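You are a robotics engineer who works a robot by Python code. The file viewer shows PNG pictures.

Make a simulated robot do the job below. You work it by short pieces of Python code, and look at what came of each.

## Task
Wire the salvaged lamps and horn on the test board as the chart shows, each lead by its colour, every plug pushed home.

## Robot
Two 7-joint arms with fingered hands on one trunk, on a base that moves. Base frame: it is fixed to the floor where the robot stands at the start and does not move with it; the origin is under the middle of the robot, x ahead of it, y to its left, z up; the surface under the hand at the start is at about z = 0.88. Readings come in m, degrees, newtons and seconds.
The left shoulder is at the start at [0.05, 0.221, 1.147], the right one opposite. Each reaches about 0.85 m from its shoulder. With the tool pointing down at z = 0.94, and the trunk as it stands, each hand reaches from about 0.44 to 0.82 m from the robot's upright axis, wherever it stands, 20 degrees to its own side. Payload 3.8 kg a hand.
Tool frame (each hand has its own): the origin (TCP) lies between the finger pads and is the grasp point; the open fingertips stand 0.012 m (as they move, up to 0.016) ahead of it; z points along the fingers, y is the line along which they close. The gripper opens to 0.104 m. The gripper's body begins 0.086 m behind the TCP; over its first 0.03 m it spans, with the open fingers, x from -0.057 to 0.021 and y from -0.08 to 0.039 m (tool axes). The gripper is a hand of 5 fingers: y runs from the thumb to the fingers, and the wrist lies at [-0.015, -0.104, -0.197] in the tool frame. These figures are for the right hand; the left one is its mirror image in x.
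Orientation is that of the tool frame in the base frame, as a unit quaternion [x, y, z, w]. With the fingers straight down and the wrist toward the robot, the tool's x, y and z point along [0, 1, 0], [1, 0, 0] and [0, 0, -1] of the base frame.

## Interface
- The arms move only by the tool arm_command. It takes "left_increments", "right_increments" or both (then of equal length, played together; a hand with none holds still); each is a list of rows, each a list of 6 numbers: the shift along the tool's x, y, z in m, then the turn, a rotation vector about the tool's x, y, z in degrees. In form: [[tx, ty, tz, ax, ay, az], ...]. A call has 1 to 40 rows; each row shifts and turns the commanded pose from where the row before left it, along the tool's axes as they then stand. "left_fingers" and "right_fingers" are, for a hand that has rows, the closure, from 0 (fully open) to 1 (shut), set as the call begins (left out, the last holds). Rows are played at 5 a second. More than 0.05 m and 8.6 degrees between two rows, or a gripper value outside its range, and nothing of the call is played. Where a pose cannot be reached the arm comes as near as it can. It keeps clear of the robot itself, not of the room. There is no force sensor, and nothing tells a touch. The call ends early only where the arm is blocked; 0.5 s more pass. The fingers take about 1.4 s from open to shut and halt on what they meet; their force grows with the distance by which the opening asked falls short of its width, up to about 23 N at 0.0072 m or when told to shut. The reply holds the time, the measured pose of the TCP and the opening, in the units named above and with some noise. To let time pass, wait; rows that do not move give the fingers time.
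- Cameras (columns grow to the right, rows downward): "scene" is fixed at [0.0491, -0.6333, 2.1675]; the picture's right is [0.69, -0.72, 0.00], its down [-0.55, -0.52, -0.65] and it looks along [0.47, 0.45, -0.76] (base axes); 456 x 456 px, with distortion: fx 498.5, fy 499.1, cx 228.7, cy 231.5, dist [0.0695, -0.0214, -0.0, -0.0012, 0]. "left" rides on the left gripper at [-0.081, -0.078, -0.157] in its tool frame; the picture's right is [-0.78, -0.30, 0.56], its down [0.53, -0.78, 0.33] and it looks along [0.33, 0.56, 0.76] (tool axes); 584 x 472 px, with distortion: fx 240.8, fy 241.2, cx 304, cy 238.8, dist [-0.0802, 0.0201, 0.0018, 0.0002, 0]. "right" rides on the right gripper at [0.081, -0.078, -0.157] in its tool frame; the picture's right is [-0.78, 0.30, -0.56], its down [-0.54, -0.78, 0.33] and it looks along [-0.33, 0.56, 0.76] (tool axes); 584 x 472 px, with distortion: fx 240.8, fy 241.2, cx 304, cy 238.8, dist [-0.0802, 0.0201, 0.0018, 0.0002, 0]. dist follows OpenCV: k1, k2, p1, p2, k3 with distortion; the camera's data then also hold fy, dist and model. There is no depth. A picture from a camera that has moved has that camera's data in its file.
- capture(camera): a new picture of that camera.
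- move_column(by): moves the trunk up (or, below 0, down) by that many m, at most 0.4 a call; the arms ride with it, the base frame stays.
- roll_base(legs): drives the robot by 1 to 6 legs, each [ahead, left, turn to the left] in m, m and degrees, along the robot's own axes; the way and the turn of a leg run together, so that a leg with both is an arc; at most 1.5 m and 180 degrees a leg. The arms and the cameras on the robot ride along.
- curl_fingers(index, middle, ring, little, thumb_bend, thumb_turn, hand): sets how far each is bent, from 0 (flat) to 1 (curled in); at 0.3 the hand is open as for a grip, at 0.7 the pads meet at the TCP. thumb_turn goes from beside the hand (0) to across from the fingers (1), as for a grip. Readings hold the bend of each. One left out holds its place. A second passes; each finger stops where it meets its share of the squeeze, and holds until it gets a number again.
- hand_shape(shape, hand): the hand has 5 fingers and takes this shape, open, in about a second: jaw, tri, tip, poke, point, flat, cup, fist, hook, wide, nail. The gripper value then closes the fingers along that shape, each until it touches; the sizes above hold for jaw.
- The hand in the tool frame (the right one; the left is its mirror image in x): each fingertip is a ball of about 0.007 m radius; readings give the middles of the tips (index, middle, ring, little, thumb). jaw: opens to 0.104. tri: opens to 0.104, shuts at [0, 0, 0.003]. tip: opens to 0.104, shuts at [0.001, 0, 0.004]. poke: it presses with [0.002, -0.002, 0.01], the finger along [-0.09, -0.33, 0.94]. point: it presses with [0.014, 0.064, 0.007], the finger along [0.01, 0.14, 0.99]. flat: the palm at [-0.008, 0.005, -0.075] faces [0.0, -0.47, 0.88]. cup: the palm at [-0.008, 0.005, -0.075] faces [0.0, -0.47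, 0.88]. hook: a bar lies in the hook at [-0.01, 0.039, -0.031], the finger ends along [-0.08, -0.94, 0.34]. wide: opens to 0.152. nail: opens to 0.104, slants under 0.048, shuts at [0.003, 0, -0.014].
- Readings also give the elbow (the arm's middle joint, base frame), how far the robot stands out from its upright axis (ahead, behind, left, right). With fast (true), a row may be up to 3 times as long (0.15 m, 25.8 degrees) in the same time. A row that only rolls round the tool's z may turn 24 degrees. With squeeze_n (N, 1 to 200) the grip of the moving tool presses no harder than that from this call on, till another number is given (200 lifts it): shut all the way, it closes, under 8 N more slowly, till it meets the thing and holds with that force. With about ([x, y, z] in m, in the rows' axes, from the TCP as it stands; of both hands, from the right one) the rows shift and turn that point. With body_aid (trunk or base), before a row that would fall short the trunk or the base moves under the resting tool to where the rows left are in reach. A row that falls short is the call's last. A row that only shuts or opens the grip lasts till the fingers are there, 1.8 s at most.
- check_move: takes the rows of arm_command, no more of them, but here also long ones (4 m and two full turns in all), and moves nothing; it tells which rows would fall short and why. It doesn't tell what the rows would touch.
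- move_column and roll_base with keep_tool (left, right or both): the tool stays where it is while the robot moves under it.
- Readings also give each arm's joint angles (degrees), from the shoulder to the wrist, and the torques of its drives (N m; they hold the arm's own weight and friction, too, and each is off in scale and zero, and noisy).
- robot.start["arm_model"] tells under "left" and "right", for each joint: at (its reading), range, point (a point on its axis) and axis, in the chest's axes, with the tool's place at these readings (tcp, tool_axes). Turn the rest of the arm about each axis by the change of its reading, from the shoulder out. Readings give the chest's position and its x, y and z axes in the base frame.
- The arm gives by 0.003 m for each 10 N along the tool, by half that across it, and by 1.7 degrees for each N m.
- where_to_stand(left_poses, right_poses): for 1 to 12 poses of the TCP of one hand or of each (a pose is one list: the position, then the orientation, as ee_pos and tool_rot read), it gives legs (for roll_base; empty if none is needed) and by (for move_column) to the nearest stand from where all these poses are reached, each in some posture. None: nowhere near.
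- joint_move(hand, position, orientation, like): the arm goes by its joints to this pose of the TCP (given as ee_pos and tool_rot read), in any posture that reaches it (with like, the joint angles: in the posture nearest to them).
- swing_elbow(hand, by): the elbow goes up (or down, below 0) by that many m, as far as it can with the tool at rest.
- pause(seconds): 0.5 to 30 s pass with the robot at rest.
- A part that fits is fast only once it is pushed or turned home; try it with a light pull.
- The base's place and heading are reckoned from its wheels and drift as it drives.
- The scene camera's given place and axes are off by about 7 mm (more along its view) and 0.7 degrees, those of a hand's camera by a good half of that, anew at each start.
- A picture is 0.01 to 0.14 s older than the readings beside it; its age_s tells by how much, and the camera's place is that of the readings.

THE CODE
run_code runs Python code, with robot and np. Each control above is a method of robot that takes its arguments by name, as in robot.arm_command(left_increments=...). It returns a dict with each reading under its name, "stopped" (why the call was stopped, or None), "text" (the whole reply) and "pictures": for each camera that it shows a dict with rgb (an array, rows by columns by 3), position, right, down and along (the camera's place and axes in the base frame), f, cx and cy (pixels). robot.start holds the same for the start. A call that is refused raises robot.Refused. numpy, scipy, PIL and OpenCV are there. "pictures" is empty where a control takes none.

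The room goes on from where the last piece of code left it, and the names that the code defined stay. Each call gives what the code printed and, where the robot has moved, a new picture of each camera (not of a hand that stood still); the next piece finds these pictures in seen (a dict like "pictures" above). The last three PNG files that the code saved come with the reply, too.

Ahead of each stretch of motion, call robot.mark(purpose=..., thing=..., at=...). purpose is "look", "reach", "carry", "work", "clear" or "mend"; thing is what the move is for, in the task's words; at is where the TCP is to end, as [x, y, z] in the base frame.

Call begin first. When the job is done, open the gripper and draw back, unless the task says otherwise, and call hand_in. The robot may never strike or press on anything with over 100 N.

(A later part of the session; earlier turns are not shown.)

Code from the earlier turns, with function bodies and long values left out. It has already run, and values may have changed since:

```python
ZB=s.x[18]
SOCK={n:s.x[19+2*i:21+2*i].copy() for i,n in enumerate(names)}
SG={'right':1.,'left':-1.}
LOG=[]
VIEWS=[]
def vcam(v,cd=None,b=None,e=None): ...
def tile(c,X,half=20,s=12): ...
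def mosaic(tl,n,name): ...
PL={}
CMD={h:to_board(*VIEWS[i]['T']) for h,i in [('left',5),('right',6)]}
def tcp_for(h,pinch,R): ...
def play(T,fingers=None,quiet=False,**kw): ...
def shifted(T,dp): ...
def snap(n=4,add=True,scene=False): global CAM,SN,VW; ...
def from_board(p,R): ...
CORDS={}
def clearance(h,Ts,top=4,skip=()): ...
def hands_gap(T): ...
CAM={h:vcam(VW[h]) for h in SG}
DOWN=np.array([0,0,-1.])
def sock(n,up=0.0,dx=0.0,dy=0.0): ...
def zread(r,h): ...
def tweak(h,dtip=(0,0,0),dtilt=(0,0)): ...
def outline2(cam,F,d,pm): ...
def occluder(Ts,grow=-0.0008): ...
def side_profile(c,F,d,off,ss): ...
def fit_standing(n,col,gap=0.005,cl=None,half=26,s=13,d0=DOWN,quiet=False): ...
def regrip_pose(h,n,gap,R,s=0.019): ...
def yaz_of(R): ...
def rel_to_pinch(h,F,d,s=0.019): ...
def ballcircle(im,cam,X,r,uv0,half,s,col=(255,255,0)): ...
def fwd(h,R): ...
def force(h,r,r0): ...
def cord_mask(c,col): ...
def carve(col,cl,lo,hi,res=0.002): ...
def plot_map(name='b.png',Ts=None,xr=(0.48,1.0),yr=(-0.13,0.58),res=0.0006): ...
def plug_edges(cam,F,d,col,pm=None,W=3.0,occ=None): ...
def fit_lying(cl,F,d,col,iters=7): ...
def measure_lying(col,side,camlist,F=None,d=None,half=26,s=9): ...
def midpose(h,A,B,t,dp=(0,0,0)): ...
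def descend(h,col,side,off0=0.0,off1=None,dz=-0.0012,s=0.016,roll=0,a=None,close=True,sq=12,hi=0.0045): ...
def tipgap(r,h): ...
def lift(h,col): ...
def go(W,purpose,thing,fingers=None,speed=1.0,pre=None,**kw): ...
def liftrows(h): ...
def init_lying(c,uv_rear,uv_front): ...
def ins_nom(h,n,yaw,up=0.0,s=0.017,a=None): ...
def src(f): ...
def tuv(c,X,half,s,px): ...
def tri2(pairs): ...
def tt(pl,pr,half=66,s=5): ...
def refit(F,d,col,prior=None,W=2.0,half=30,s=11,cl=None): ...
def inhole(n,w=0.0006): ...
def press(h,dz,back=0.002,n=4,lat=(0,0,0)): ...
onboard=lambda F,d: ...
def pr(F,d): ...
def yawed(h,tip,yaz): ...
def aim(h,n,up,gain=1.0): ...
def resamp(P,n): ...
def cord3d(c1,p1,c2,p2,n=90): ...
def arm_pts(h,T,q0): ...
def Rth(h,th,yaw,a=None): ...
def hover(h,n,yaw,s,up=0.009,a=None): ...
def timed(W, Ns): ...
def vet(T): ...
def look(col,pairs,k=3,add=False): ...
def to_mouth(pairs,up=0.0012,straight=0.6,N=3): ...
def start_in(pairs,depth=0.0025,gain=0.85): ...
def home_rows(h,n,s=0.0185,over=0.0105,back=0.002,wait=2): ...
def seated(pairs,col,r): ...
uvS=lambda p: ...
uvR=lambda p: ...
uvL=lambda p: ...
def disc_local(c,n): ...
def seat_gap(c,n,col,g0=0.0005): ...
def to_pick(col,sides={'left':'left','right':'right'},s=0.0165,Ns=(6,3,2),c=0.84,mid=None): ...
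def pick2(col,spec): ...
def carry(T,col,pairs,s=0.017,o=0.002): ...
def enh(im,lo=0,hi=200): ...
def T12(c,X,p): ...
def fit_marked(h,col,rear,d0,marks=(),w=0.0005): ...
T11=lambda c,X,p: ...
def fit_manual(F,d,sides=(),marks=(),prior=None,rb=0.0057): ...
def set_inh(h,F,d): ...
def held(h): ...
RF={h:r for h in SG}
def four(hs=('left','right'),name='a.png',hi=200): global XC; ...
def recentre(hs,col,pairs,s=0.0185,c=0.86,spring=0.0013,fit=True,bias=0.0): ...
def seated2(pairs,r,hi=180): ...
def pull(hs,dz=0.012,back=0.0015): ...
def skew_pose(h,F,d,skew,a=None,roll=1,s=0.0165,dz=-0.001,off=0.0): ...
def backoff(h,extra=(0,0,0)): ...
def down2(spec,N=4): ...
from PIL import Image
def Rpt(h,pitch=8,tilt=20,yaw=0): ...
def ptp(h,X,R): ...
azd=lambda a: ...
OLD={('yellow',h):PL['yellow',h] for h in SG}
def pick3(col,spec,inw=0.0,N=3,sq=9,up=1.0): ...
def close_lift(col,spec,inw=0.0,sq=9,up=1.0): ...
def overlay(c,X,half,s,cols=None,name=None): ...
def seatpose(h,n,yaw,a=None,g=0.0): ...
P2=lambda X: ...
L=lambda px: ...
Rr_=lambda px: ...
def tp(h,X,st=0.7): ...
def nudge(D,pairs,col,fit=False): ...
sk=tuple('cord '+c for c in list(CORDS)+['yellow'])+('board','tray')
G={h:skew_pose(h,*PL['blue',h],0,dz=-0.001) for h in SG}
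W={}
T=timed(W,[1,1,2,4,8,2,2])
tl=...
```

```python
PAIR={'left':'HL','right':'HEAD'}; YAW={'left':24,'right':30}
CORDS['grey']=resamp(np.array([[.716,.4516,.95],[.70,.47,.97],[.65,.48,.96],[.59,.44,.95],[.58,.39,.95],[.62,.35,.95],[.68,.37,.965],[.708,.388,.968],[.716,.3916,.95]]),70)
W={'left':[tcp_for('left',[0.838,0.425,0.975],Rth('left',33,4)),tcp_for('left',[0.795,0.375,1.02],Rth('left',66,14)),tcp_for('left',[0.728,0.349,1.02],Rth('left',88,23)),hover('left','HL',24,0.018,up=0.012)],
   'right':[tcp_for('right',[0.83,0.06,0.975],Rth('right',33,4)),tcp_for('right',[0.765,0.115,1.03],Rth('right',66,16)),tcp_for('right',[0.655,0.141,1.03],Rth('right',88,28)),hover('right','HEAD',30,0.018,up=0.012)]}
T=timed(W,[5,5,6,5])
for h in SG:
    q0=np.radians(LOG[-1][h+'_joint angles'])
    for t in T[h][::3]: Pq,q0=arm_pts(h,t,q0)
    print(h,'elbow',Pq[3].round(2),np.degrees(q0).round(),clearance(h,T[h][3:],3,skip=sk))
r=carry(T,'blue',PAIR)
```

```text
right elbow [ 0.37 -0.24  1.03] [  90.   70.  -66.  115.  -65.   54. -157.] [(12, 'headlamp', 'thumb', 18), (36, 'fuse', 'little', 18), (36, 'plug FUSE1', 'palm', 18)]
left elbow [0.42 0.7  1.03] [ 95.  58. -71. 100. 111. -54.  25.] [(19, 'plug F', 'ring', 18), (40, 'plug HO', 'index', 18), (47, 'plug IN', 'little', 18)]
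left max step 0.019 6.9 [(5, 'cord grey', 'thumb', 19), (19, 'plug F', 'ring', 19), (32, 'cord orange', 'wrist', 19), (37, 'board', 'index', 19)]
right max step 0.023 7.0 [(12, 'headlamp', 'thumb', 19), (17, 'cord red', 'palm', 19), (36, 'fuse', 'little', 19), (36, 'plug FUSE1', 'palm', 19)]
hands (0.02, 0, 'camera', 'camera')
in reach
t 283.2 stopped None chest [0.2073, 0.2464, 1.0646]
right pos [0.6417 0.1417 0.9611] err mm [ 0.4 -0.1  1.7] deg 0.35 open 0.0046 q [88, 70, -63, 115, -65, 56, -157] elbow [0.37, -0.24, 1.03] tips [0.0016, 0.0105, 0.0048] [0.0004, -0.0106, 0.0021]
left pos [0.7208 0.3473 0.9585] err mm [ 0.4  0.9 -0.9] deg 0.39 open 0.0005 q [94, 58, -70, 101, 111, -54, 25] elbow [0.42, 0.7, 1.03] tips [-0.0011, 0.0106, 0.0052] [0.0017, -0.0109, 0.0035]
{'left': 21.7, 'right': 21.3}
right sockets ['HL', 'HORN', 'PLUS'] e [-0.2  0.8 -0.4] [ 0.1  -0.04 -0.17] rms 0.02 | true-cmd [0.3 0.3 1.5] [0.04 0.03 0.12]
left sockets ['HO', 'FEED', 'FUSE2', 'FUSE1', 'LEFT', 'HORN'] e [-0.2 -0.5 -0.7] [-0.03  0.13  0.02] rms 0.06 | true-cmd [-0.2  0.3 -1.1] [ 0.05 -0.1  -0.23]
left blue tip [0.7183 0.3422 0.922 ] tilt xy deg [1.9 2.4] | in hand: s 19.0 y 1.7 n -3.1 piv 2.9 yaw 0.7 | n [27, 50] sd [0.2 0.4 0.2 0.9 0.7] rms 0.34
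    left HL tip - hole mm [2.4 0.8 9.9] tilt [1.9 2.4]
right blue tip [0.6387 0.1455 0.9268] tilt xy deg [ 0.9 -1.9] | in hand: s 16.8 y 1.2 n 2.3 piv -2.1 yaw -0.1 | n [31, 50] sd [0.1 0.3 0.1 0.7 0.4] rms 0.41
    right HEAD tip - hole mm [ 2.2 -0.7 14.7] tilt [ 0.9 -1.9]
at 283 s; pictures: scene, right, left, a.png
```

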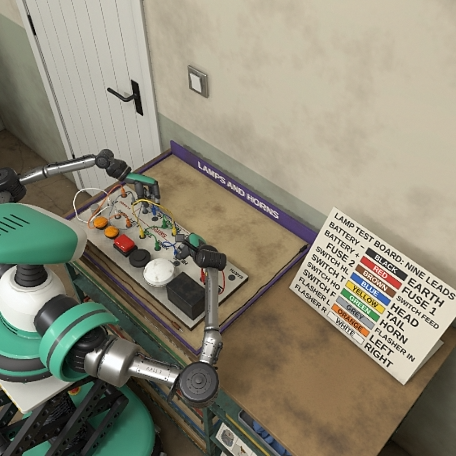

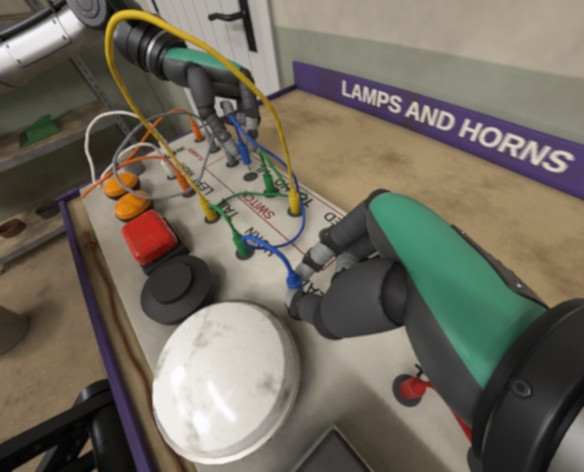

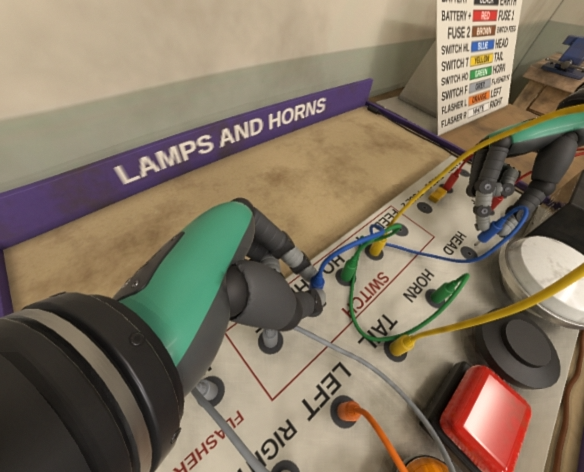

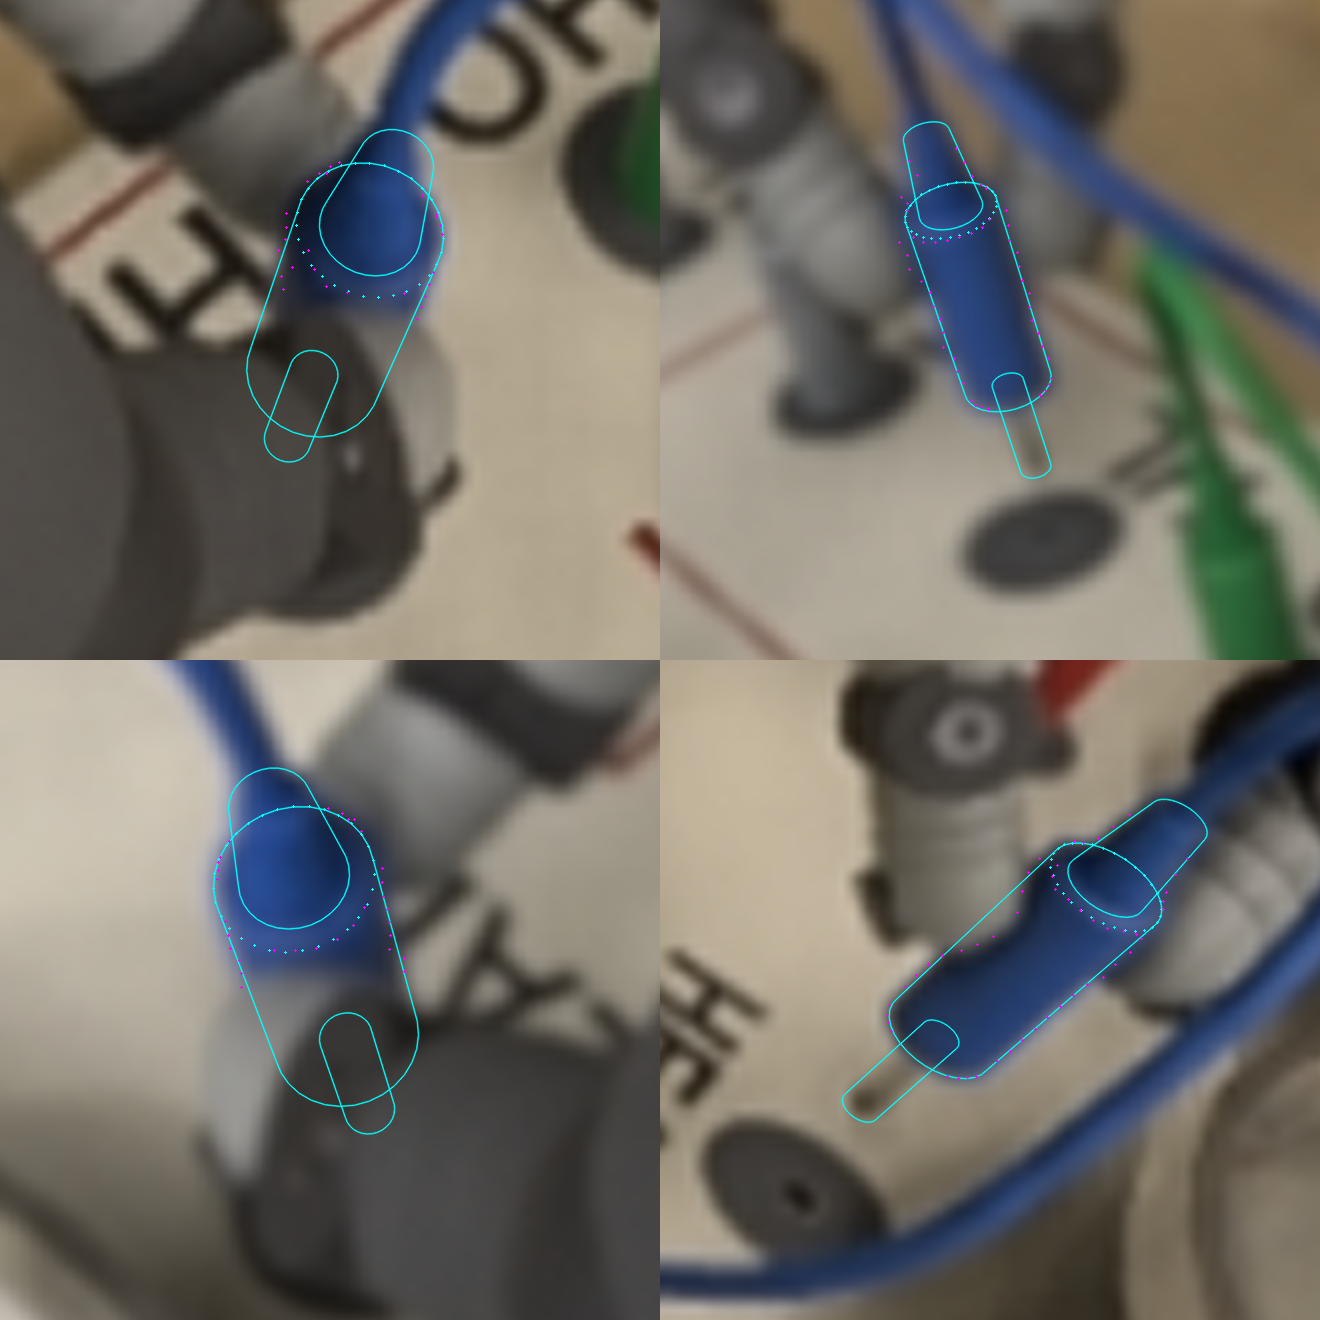

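```python
r=to_mouth(PAIR)
E=look('blue',PAIR)
```

```text
right sockets ['HL', 'HORN', 'PLUS'] e [-0.3  0.7 -0.2] [ 0.05  0.01 -0.09] rms 0.02 | true-cmd [-1.2  0.2  0.9] [-0.02 -0.01  0.14]
left sockets ['HO', 'FEED', 'FUSE2', 'FUSE1', 'LEFT', 'HORN'] e [-0.   0.2  0. ] [ 0.02  0.06 -0.04] rms 0.05 | true-cmd [-0.2 -0.8 -0.8] [ 0.16  0.19 -0.17]
left blue tip [0.7157 0.3407 0.9133] tilt xy deg [0.9 1.5] | in hand: s 19.0 y 1.6 n -3.3 piv 3.4 yaw 0.9 | n [28, 48] sd [0.2 0.4 0.2 1.1 0.7] rms 0.35
    left HL tip - hole mm [-0.2 -0.8  1.2] tilt [0.9 1.5]
right blue tip [0.6345 0.1457 0.913 ] tilt xy deg [-0.4 -1.7] | in hand: s 17.0 y 1.1 n 2.3 piv -2.5 yaw -1.3 | n [31, 49] sd [0.1 0.4 0.2 0.8 0.4] rms 0.39
    right HEAD tip - hole mm [-1.9 -0.6  0.9] tilt [-0.4 -1.7]
at 284 s; pictures: scene, right, left, a.png
```

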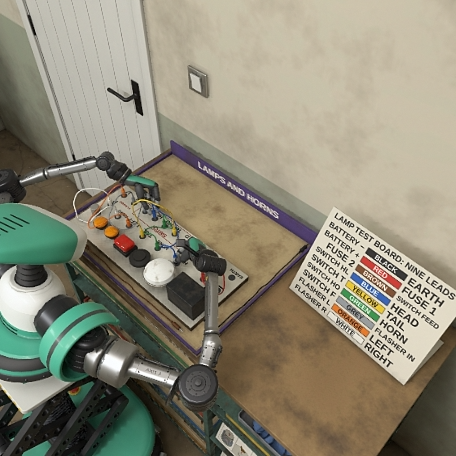

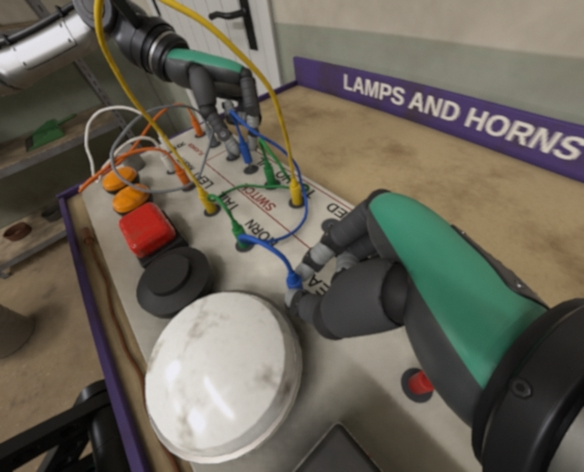

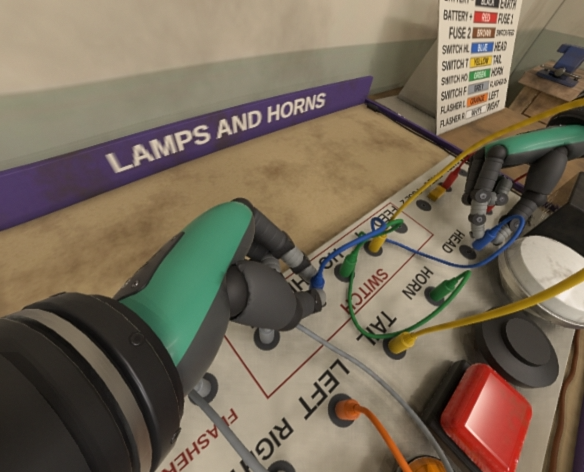

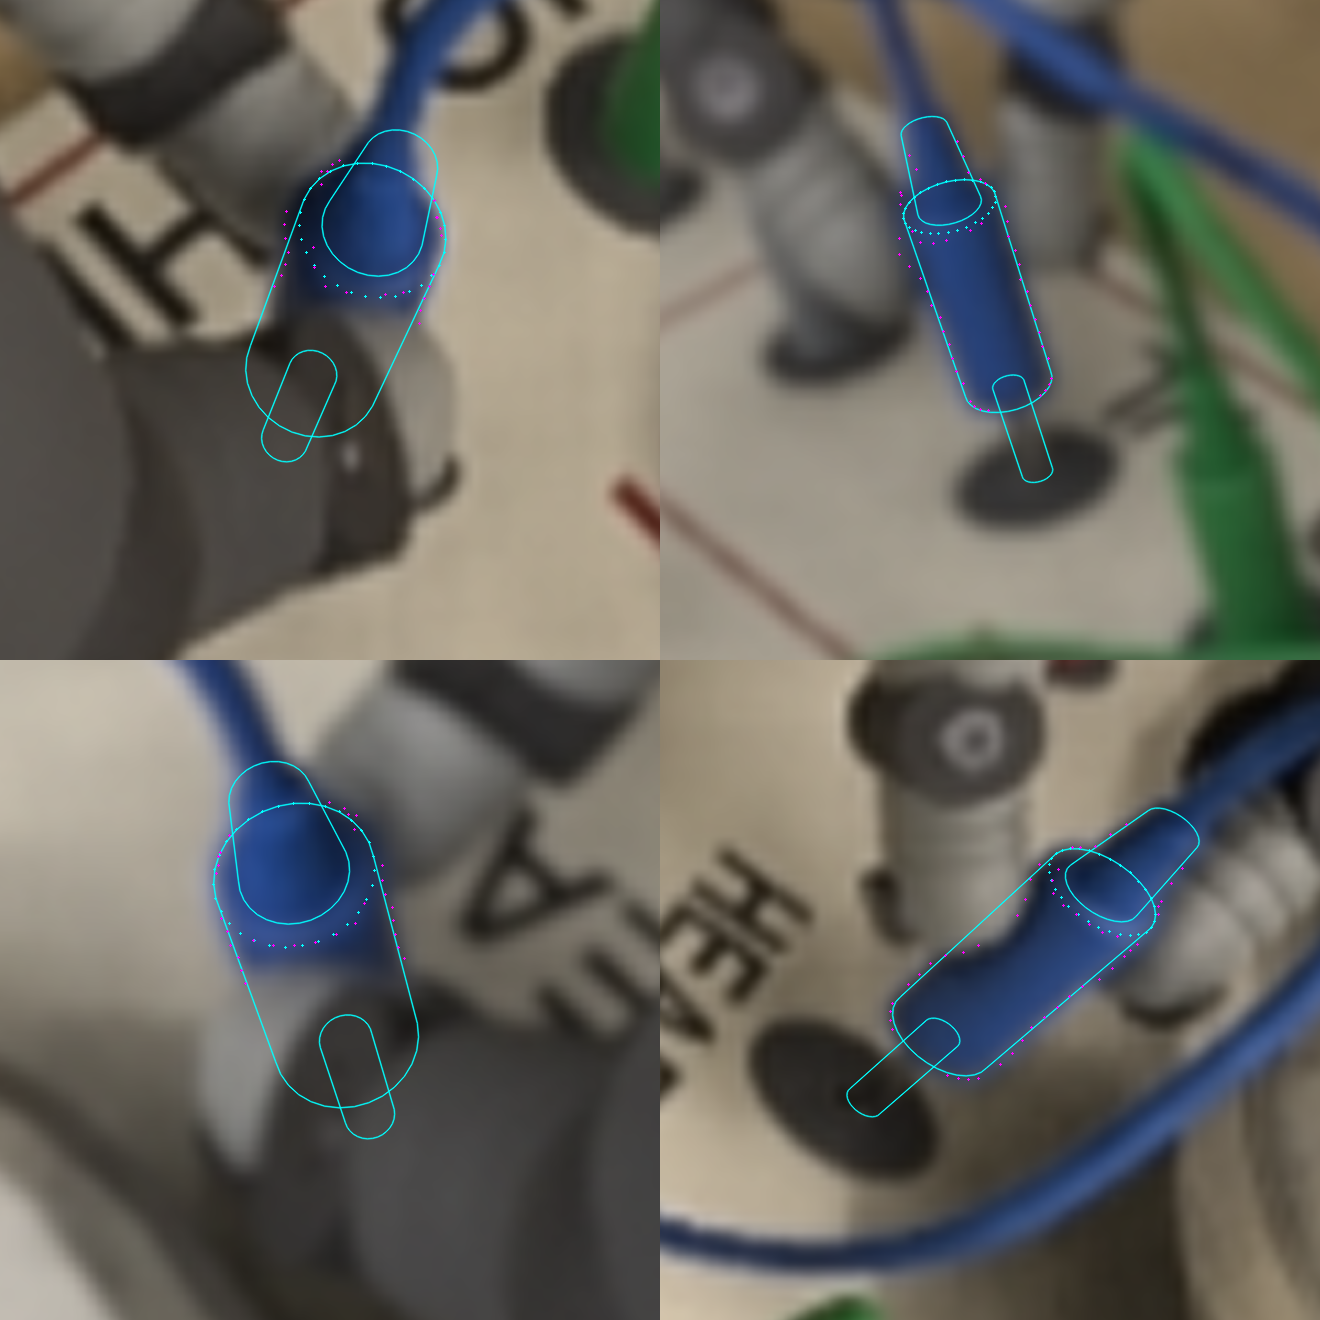

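```python
print(SOCK['HEAD'],SOCK['HL'])
for v in VIEWS[-40:]:
    if 'rr' in v and v['cam']!='scene':
        o=disc_local(vcam(v),'HEAD')
        if o is not None: print(v['cam'],v['rr']['clock'],np.round(o[0],4),round(o[1]*1e3,1),o[2])
```

```text
[0.6364 0.1463] [0.7159 0.3415]
left 97.5 [0.637  0.1454] 10.9 41
left 99.2 [0.6372 0.1454] 10.9 33
left 112.7 [0.6361 0.1454] 11.3 17
left 118.2 [0.6365 0.1464] 10.9 51
left 124.0 [0.6365 0.1464] 10.9 51
right 128.0 [0.6364 0.1462] 11.0 50
left 139.5 [0.6332 0.1474] 10.6 26
right 167.0 [0.6364 0.1463] 11.0 46
left 178.6 [0.6358 0.146 ] 11.4 43
right 209.0 [0.6365 0.1463] 10.7 24
left 209.0 [0.6363 0.1459] 11.0 48
right 255.7 [0.6362 0.146 ] 11.0 48
left 255.7 [0.6363 0.1464] 10.9 51
left 283.2 [0.6358 0.1459] 11.5 31
at 284 s; pictures: none, as the robot has not moved
```

```python
for h in SG: RF[h]=LOG[-1]
robot.mark(purpose='work',thing='blue plugs into HL and HEAD',at=[float(v) for v in from_board(*shifted(CMD['left'],[0,0,-0.009]))[0]])
r=start_in(PAIR,depth=0.003,gain=0.8)
E=look('blue',PAIR)
```

```text
{'left': ([1.1, -1.4, -2.0], 21.4), 'right': ([0.3, 0.1, -1.4], 21.5)}
right sockets ['HL', 'HORN', 'PLUS'] e [-0.5  0.5 -0.4] [ 0.07 -0.03 -0.07] rms 0.02 | true-cmd [-0.6  0.5  1.3] [-0.02 -0.12  0.1 ]
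left sockets ['HO', 'FUSE2', 'FUSE1', 'HORN'] e [-0.2  0.4  0.1] [ 0.07  0.08 -0.11] rms 0.05 | true-cmd [-0.3  0.8  0.1] [ 0.27  0.12 -0.15]
left blue tip [0.7169 0.3435 0.9099] tilt xy deg [2.4 3. ] | in hand: s 19.1 y 1.9 n -3.3 piv 5.3 yaw 1.7 | n [27, 50] sd [0.2 0.3 0.2 0.8 0.6] rms 0.3
    left HL tip - hole mm [ 1.   2.1 -2.2] tilt [2.4 3. ]
right blue tip [0.6358 0.1455 0.91  ] tilt xy deg [-1.6 -3.3] | in hand: s 16.5 y 0.9 n 2.4 piv -3.2 yaw -3.3 | n [31, 51] sd [0.1 0.4 0.2 0.9 0.4] rms 0.5
    right HEAD tip - hole mm [-0.6 -0.8 -2.1] tilt [-1.6 -3.3]
at 285 s; pictures: scene, right, left, a.png
```

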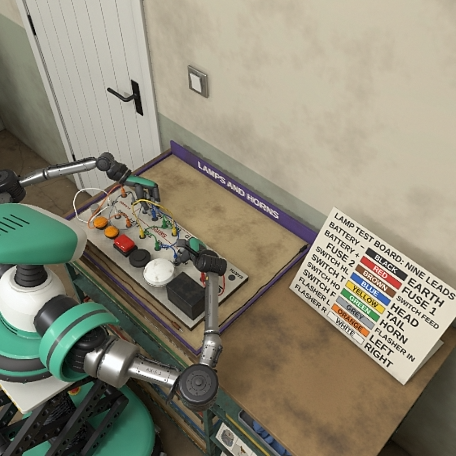

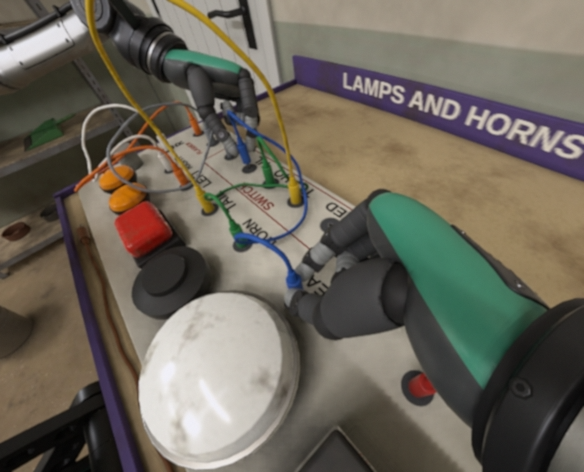

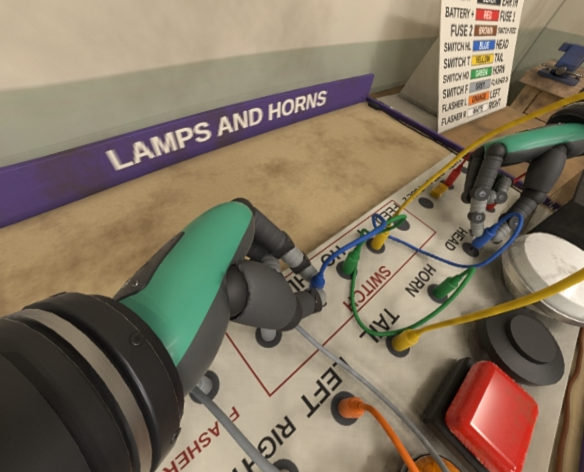

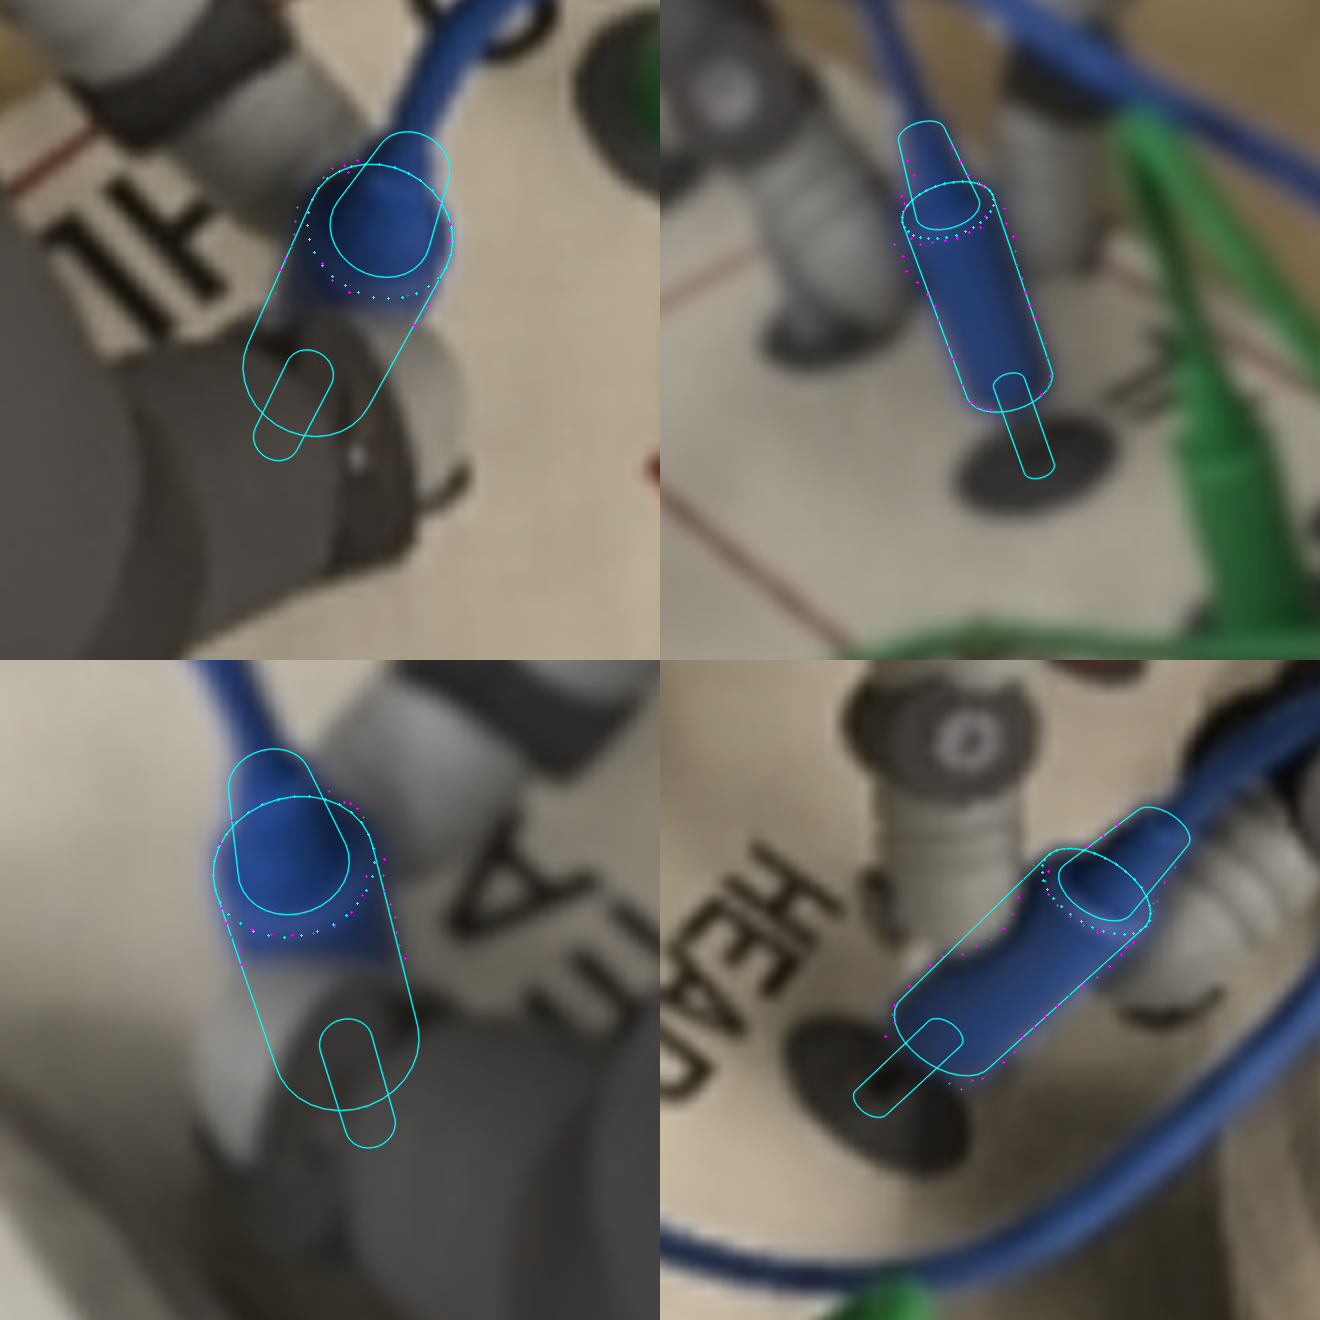

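```python
r=play({'left':[CMD['left']]+press('left',0.0058,back=0.0,lat=(0.0004,0.0,0)),'right':[CMD['right']]+press('right',0.0058,back=0.0,lat=(-0.0006,0.0,0))},quiet=True)
for h in SG: print(h,force(h,r,RF[h])[0],tipgap(r,h))
snap(add=False); tl=[]; ST={}
for h,n in PAIR.items():
    F,d,t=refit(sock(n,0.007),DOWN,'blue',inhole(n,0.0003)); print('gap',(F[2]-ZB)*1e3); rel_to_pinch(h,F,d,0.0185); tl+=t; ST[h]=(F,d)
mosaic([enh(x,hi=190) for x in tl],2,'a.png')
```

```text
right [-0.1  0.3 -2.8] 19.7
left [ 0.2 -0.6 -3.3] 19.4
right sockets ['HL', 'PLUS'] e [-0.2  0.3 -0.4] [-0.    0.01 -0.04] rms 0.0 | true-cmd [-0.6  0.6  2.5] [-0.06 -0.05  0.09]
left sockets ['HO', 'FUSE2', 'HORN'] e [-0.5  0.1  0.4] [0.08 0.06 0.02] rms 0.02 | true-cmd [-1.1 -0.1  1.3] [ 0.36  0.03 -0.06]
blue face [0.7155 0.3416 0.9186] tip [0.7162 0.3426 0.9051] tilt 5.1 az 53 [28, 50] [0.15 0.34 0.2  0.84 0.48] 0.32
gap 6.510082246269255
   plug rel. to pads mm: along 1.7 y -0.0 outward 5.8
blue face [0.6359 0.1469 0.9191] tip [0.636  0.1463 0.9056] tilt 2.5 az -86 [47, 31] [0.13 0.23 0.15 0.53 0.41] 0.3
gap 6.971763326931835
   plug rel. to pads mm: along -1.0 y -0.1 outward 4.0
at 287 s; pictures: scene, right, left, a.png
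```

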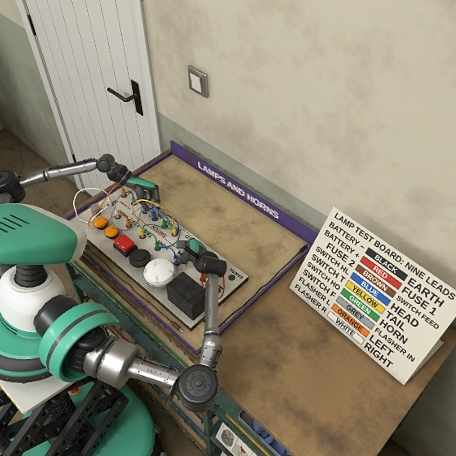

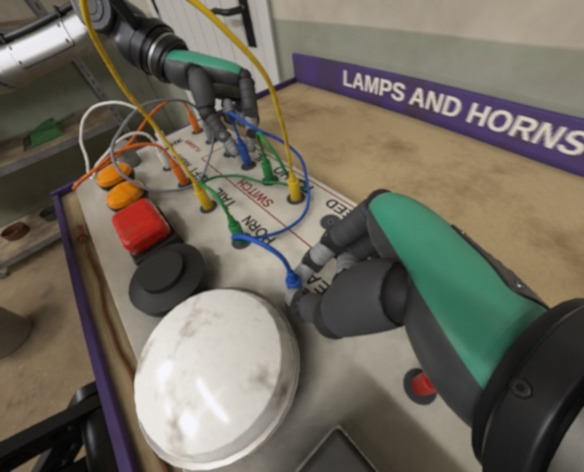

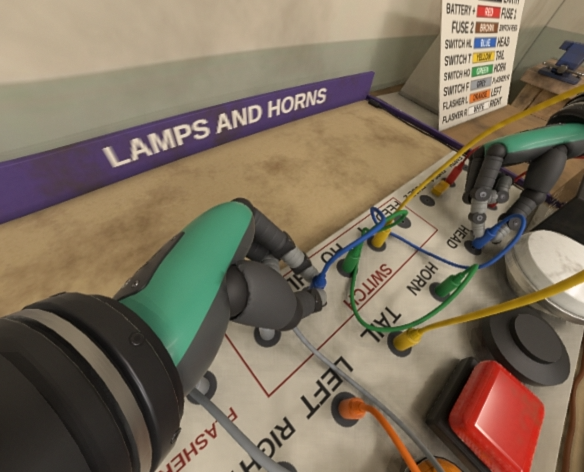

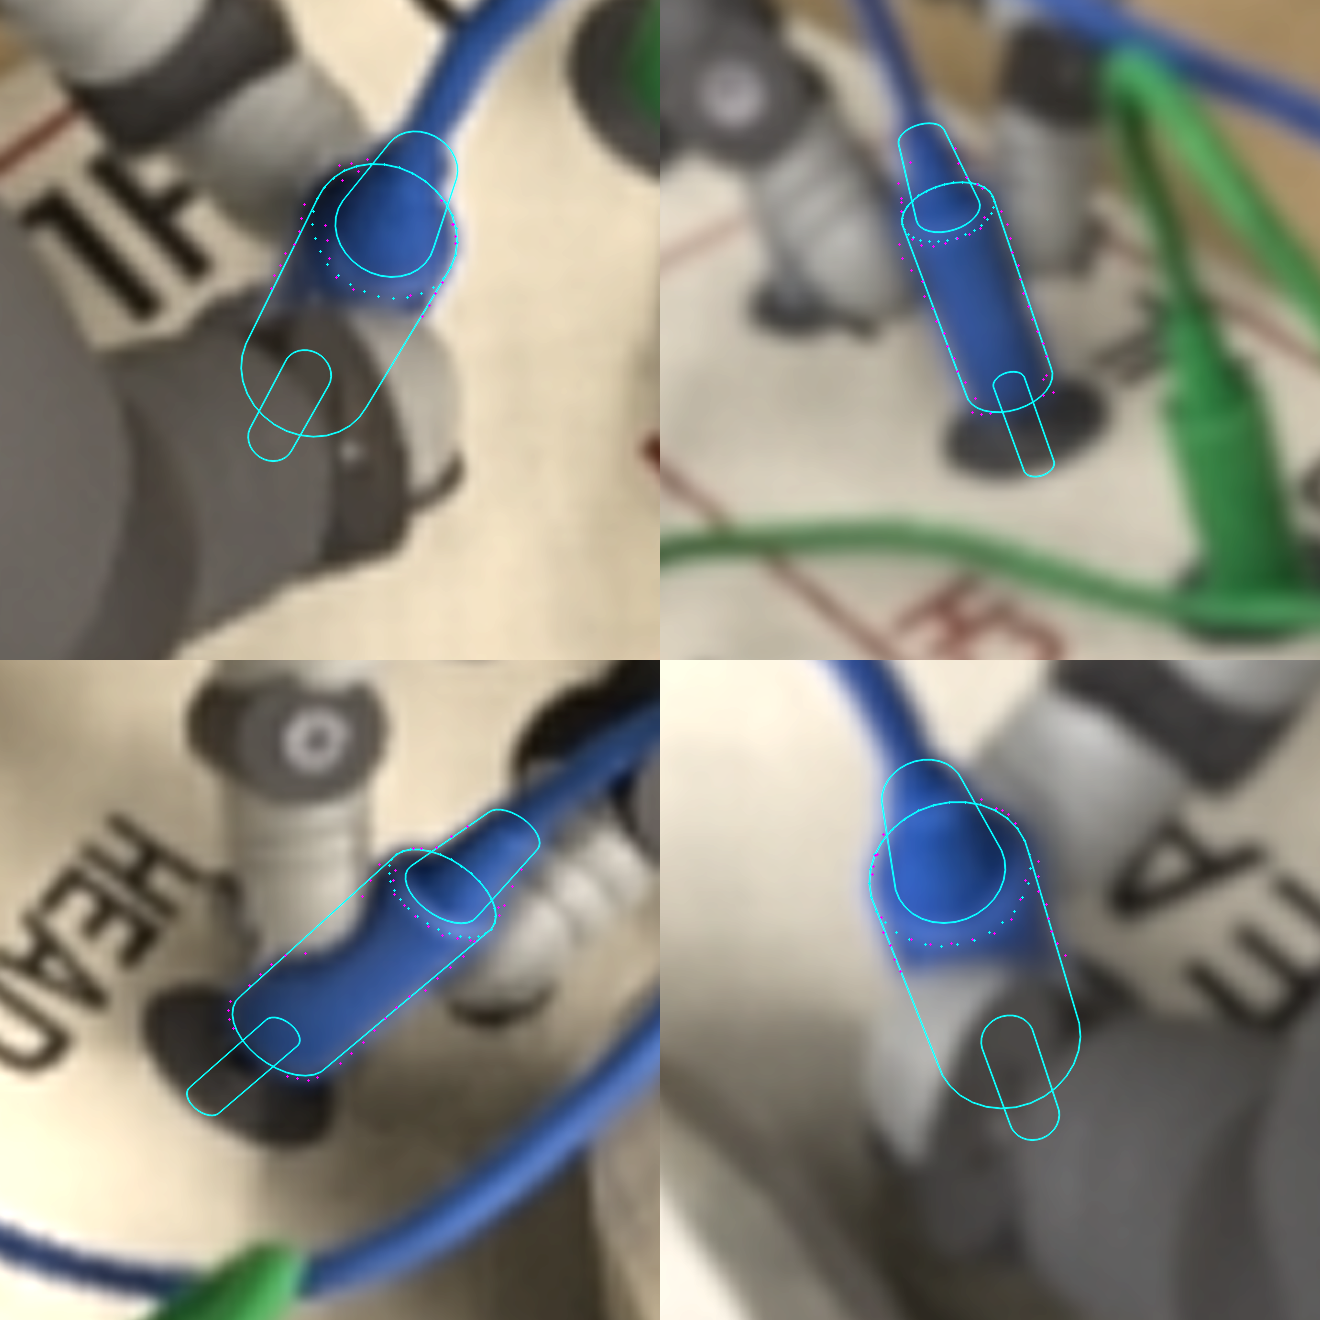

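```python
ST={'left':(sock('HL',0.0066),DOWN),'right':(sock('HEAD',0.007),DOWN)}
r=recentre(['left','right'],'blue',PAIR,c=0.87,fit=True,bias=-0.0006,spring=0.0016)
```

```text
right sockets ['PLUS'] e [-1.  -0.1 -0.2] [ 0.01  0.01 -0.04] rms 0.0 | true-cmd [-0.7  0.1  2.1] [-0.09 -0.13  0.27]
left sockets ['HO', 'FUSE2', 'HORN'] e [-0.2 -0.2  1.1] [0.13 0.1  0.01] rms 0.04 | true-cmd [-0.6  0.9  0.3] [ 0.35  0.1  -0.1 ]
blue face [0.7158 0.343  0.9183] tip [0.7158 0.3437 0.9048] tilt 3.0 az 88 [37, 47] [0.13 0.23 0.23 0.65 0.47] 0.38
   gap 6.2 tips 28.8
   plug rel. to pads mm: along 0.9 y -0.4 outward 1.3
blue face [0.6357 0.1464 0.9189] tip [0.636  0.1464 0.9054] tilt 1.3 az 3 [46, 34] [0.15 0.23 0.16 0.52 0.44] 0.33
   gap 6.8 tips 29.1
   plug rel. to pads mm: along 1.4 y -0.7 outward 1.6
at 289 s; pictures: scene, right, left, a.png
```

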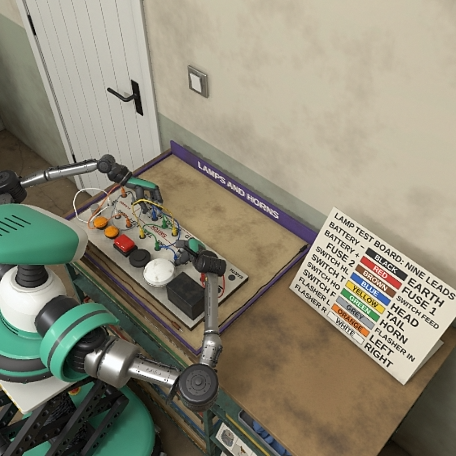

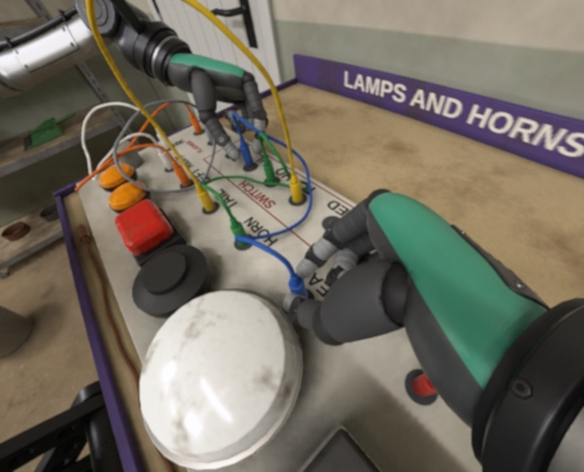

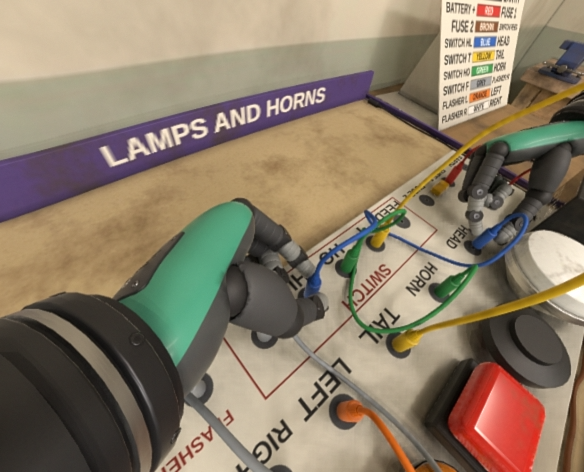

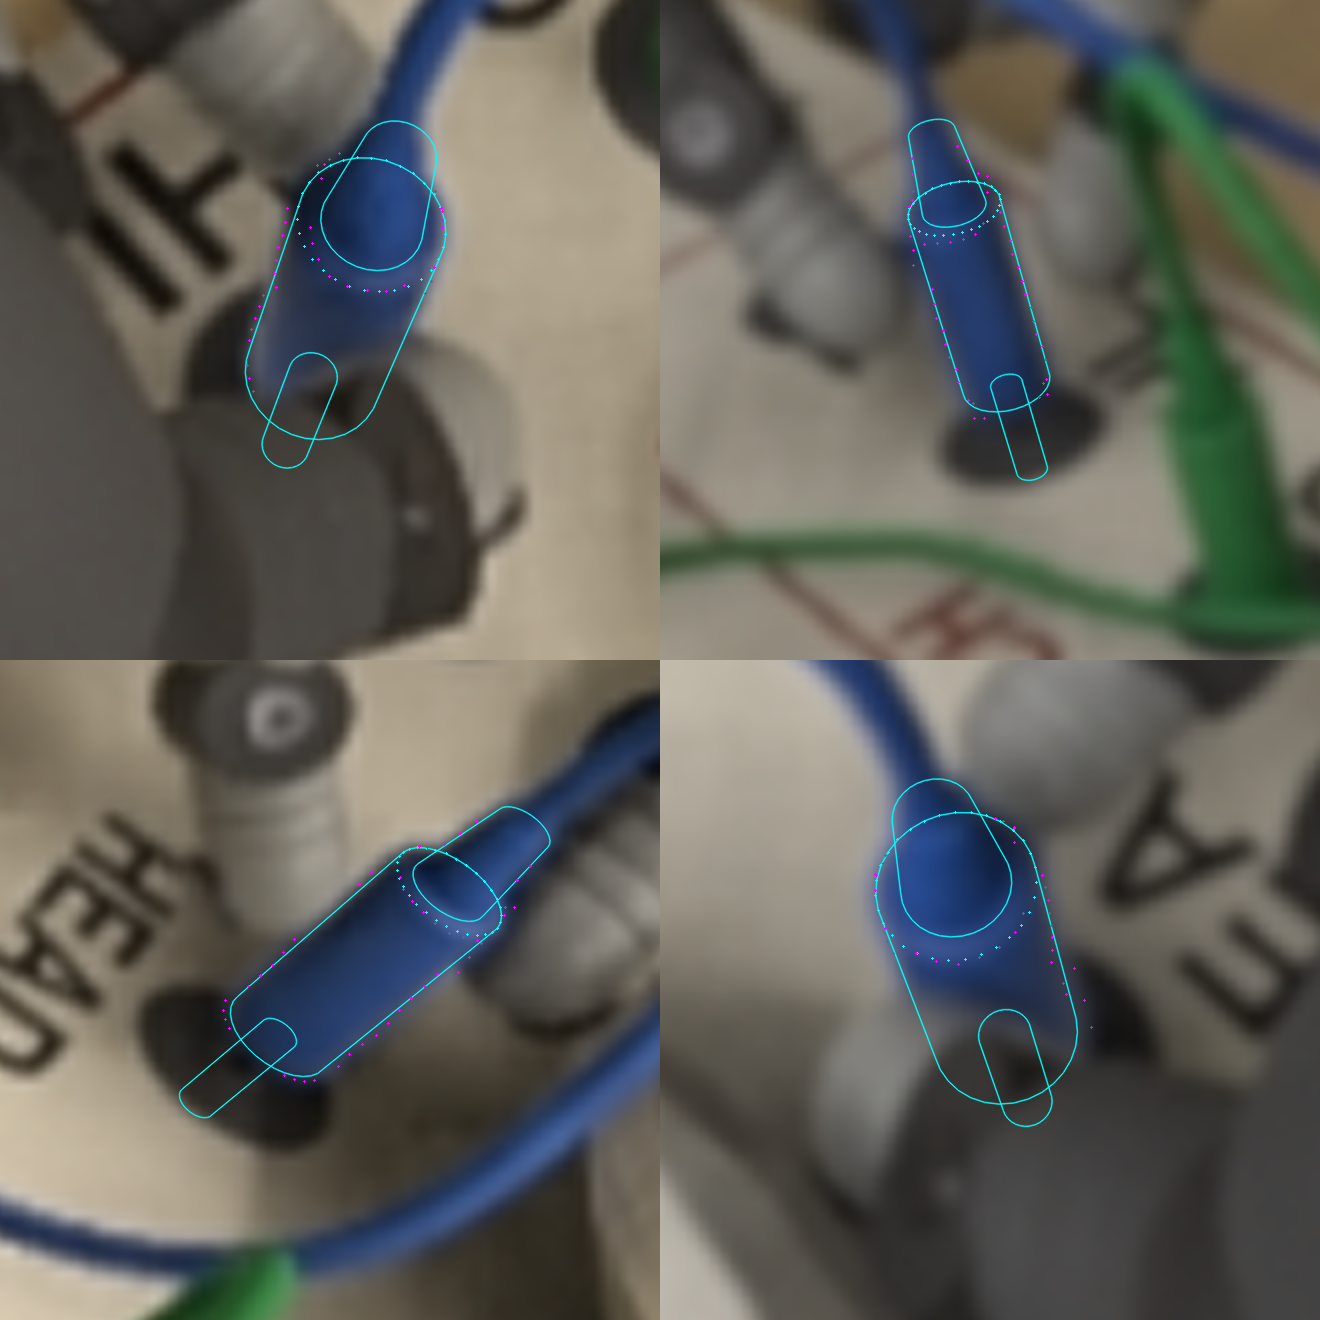

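```python
T={}
for h,n in PAIR.items():
    f_=fwd(h,CMD[h][1]); T[h]=[CMD[h]]+[shifted(x,f_*0.0005+[0,0,-0.0008]) for x in home_rows(h,n,back=0.001,over=0.0100)]
robot.mark(purpose='work',thing='blue plugs home in HL and HEAD',at=[float(v) for v in from_board(*T['left'][-1])[0]])
r=play(T,{h:1.0 for h in SG},squeeze_n=20)
seated2(PAIR,r)
```

```text
t 291.2 stopped None chest [0.2044, 0.2452, 1.0656]
right pos [0.6398 0.1422 0.9308] err mm [-0.2 -0.9  9.5] deg 0.58 open 0.0086 q [86, 71, -68, 116, -64, 50, -161] elbow [0.36, -0.24, 1.03] tips [0.0016, 0.0102, 0.0026] [0.0018, -0.0101, 0.0012]
left pos [0.7174 0.3439 0.9287] err mm [-1.2  0.   6.1] deg 0.41 open 0.0056 q [90, 59, -71, 101, 112, -50, 23] elbow [0.42, 0.7, 1.02] tips [-0.002, 0.0103, 0.0044] [-0.0026, -0.0096, 0.003]
right sockets ['FEED', 'PLUS'] e [0.5 0.1 0.1] [ 0.04 -0.02 -0.13] rms 0.01 | true-cmd [-0.5 -1.   9.6] [ 0.38 -0.53 -0.17]
left sockets ['HO', 'FEED', 'HORN'] e [-0.2  0.2  0.7] [ 0.04 -0.05  0.04] rms 0.04 | true-cmd [-1.7  0.8  6.8] [ 0.07 -0.43  0.05]
   HL tips 20.0 force [  0.    0.7 -10.8]
   plug rel. to pads mm: along -3.4 y 0.9 outward 1.3
   HEAD tips 20.3 force [ -0.4   2.7 -15.5]
   plug rel. to pads mm: along -1.9 y 0.4 outward 3.1
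at 291 s; pictures: scene, right, left, a.png
```

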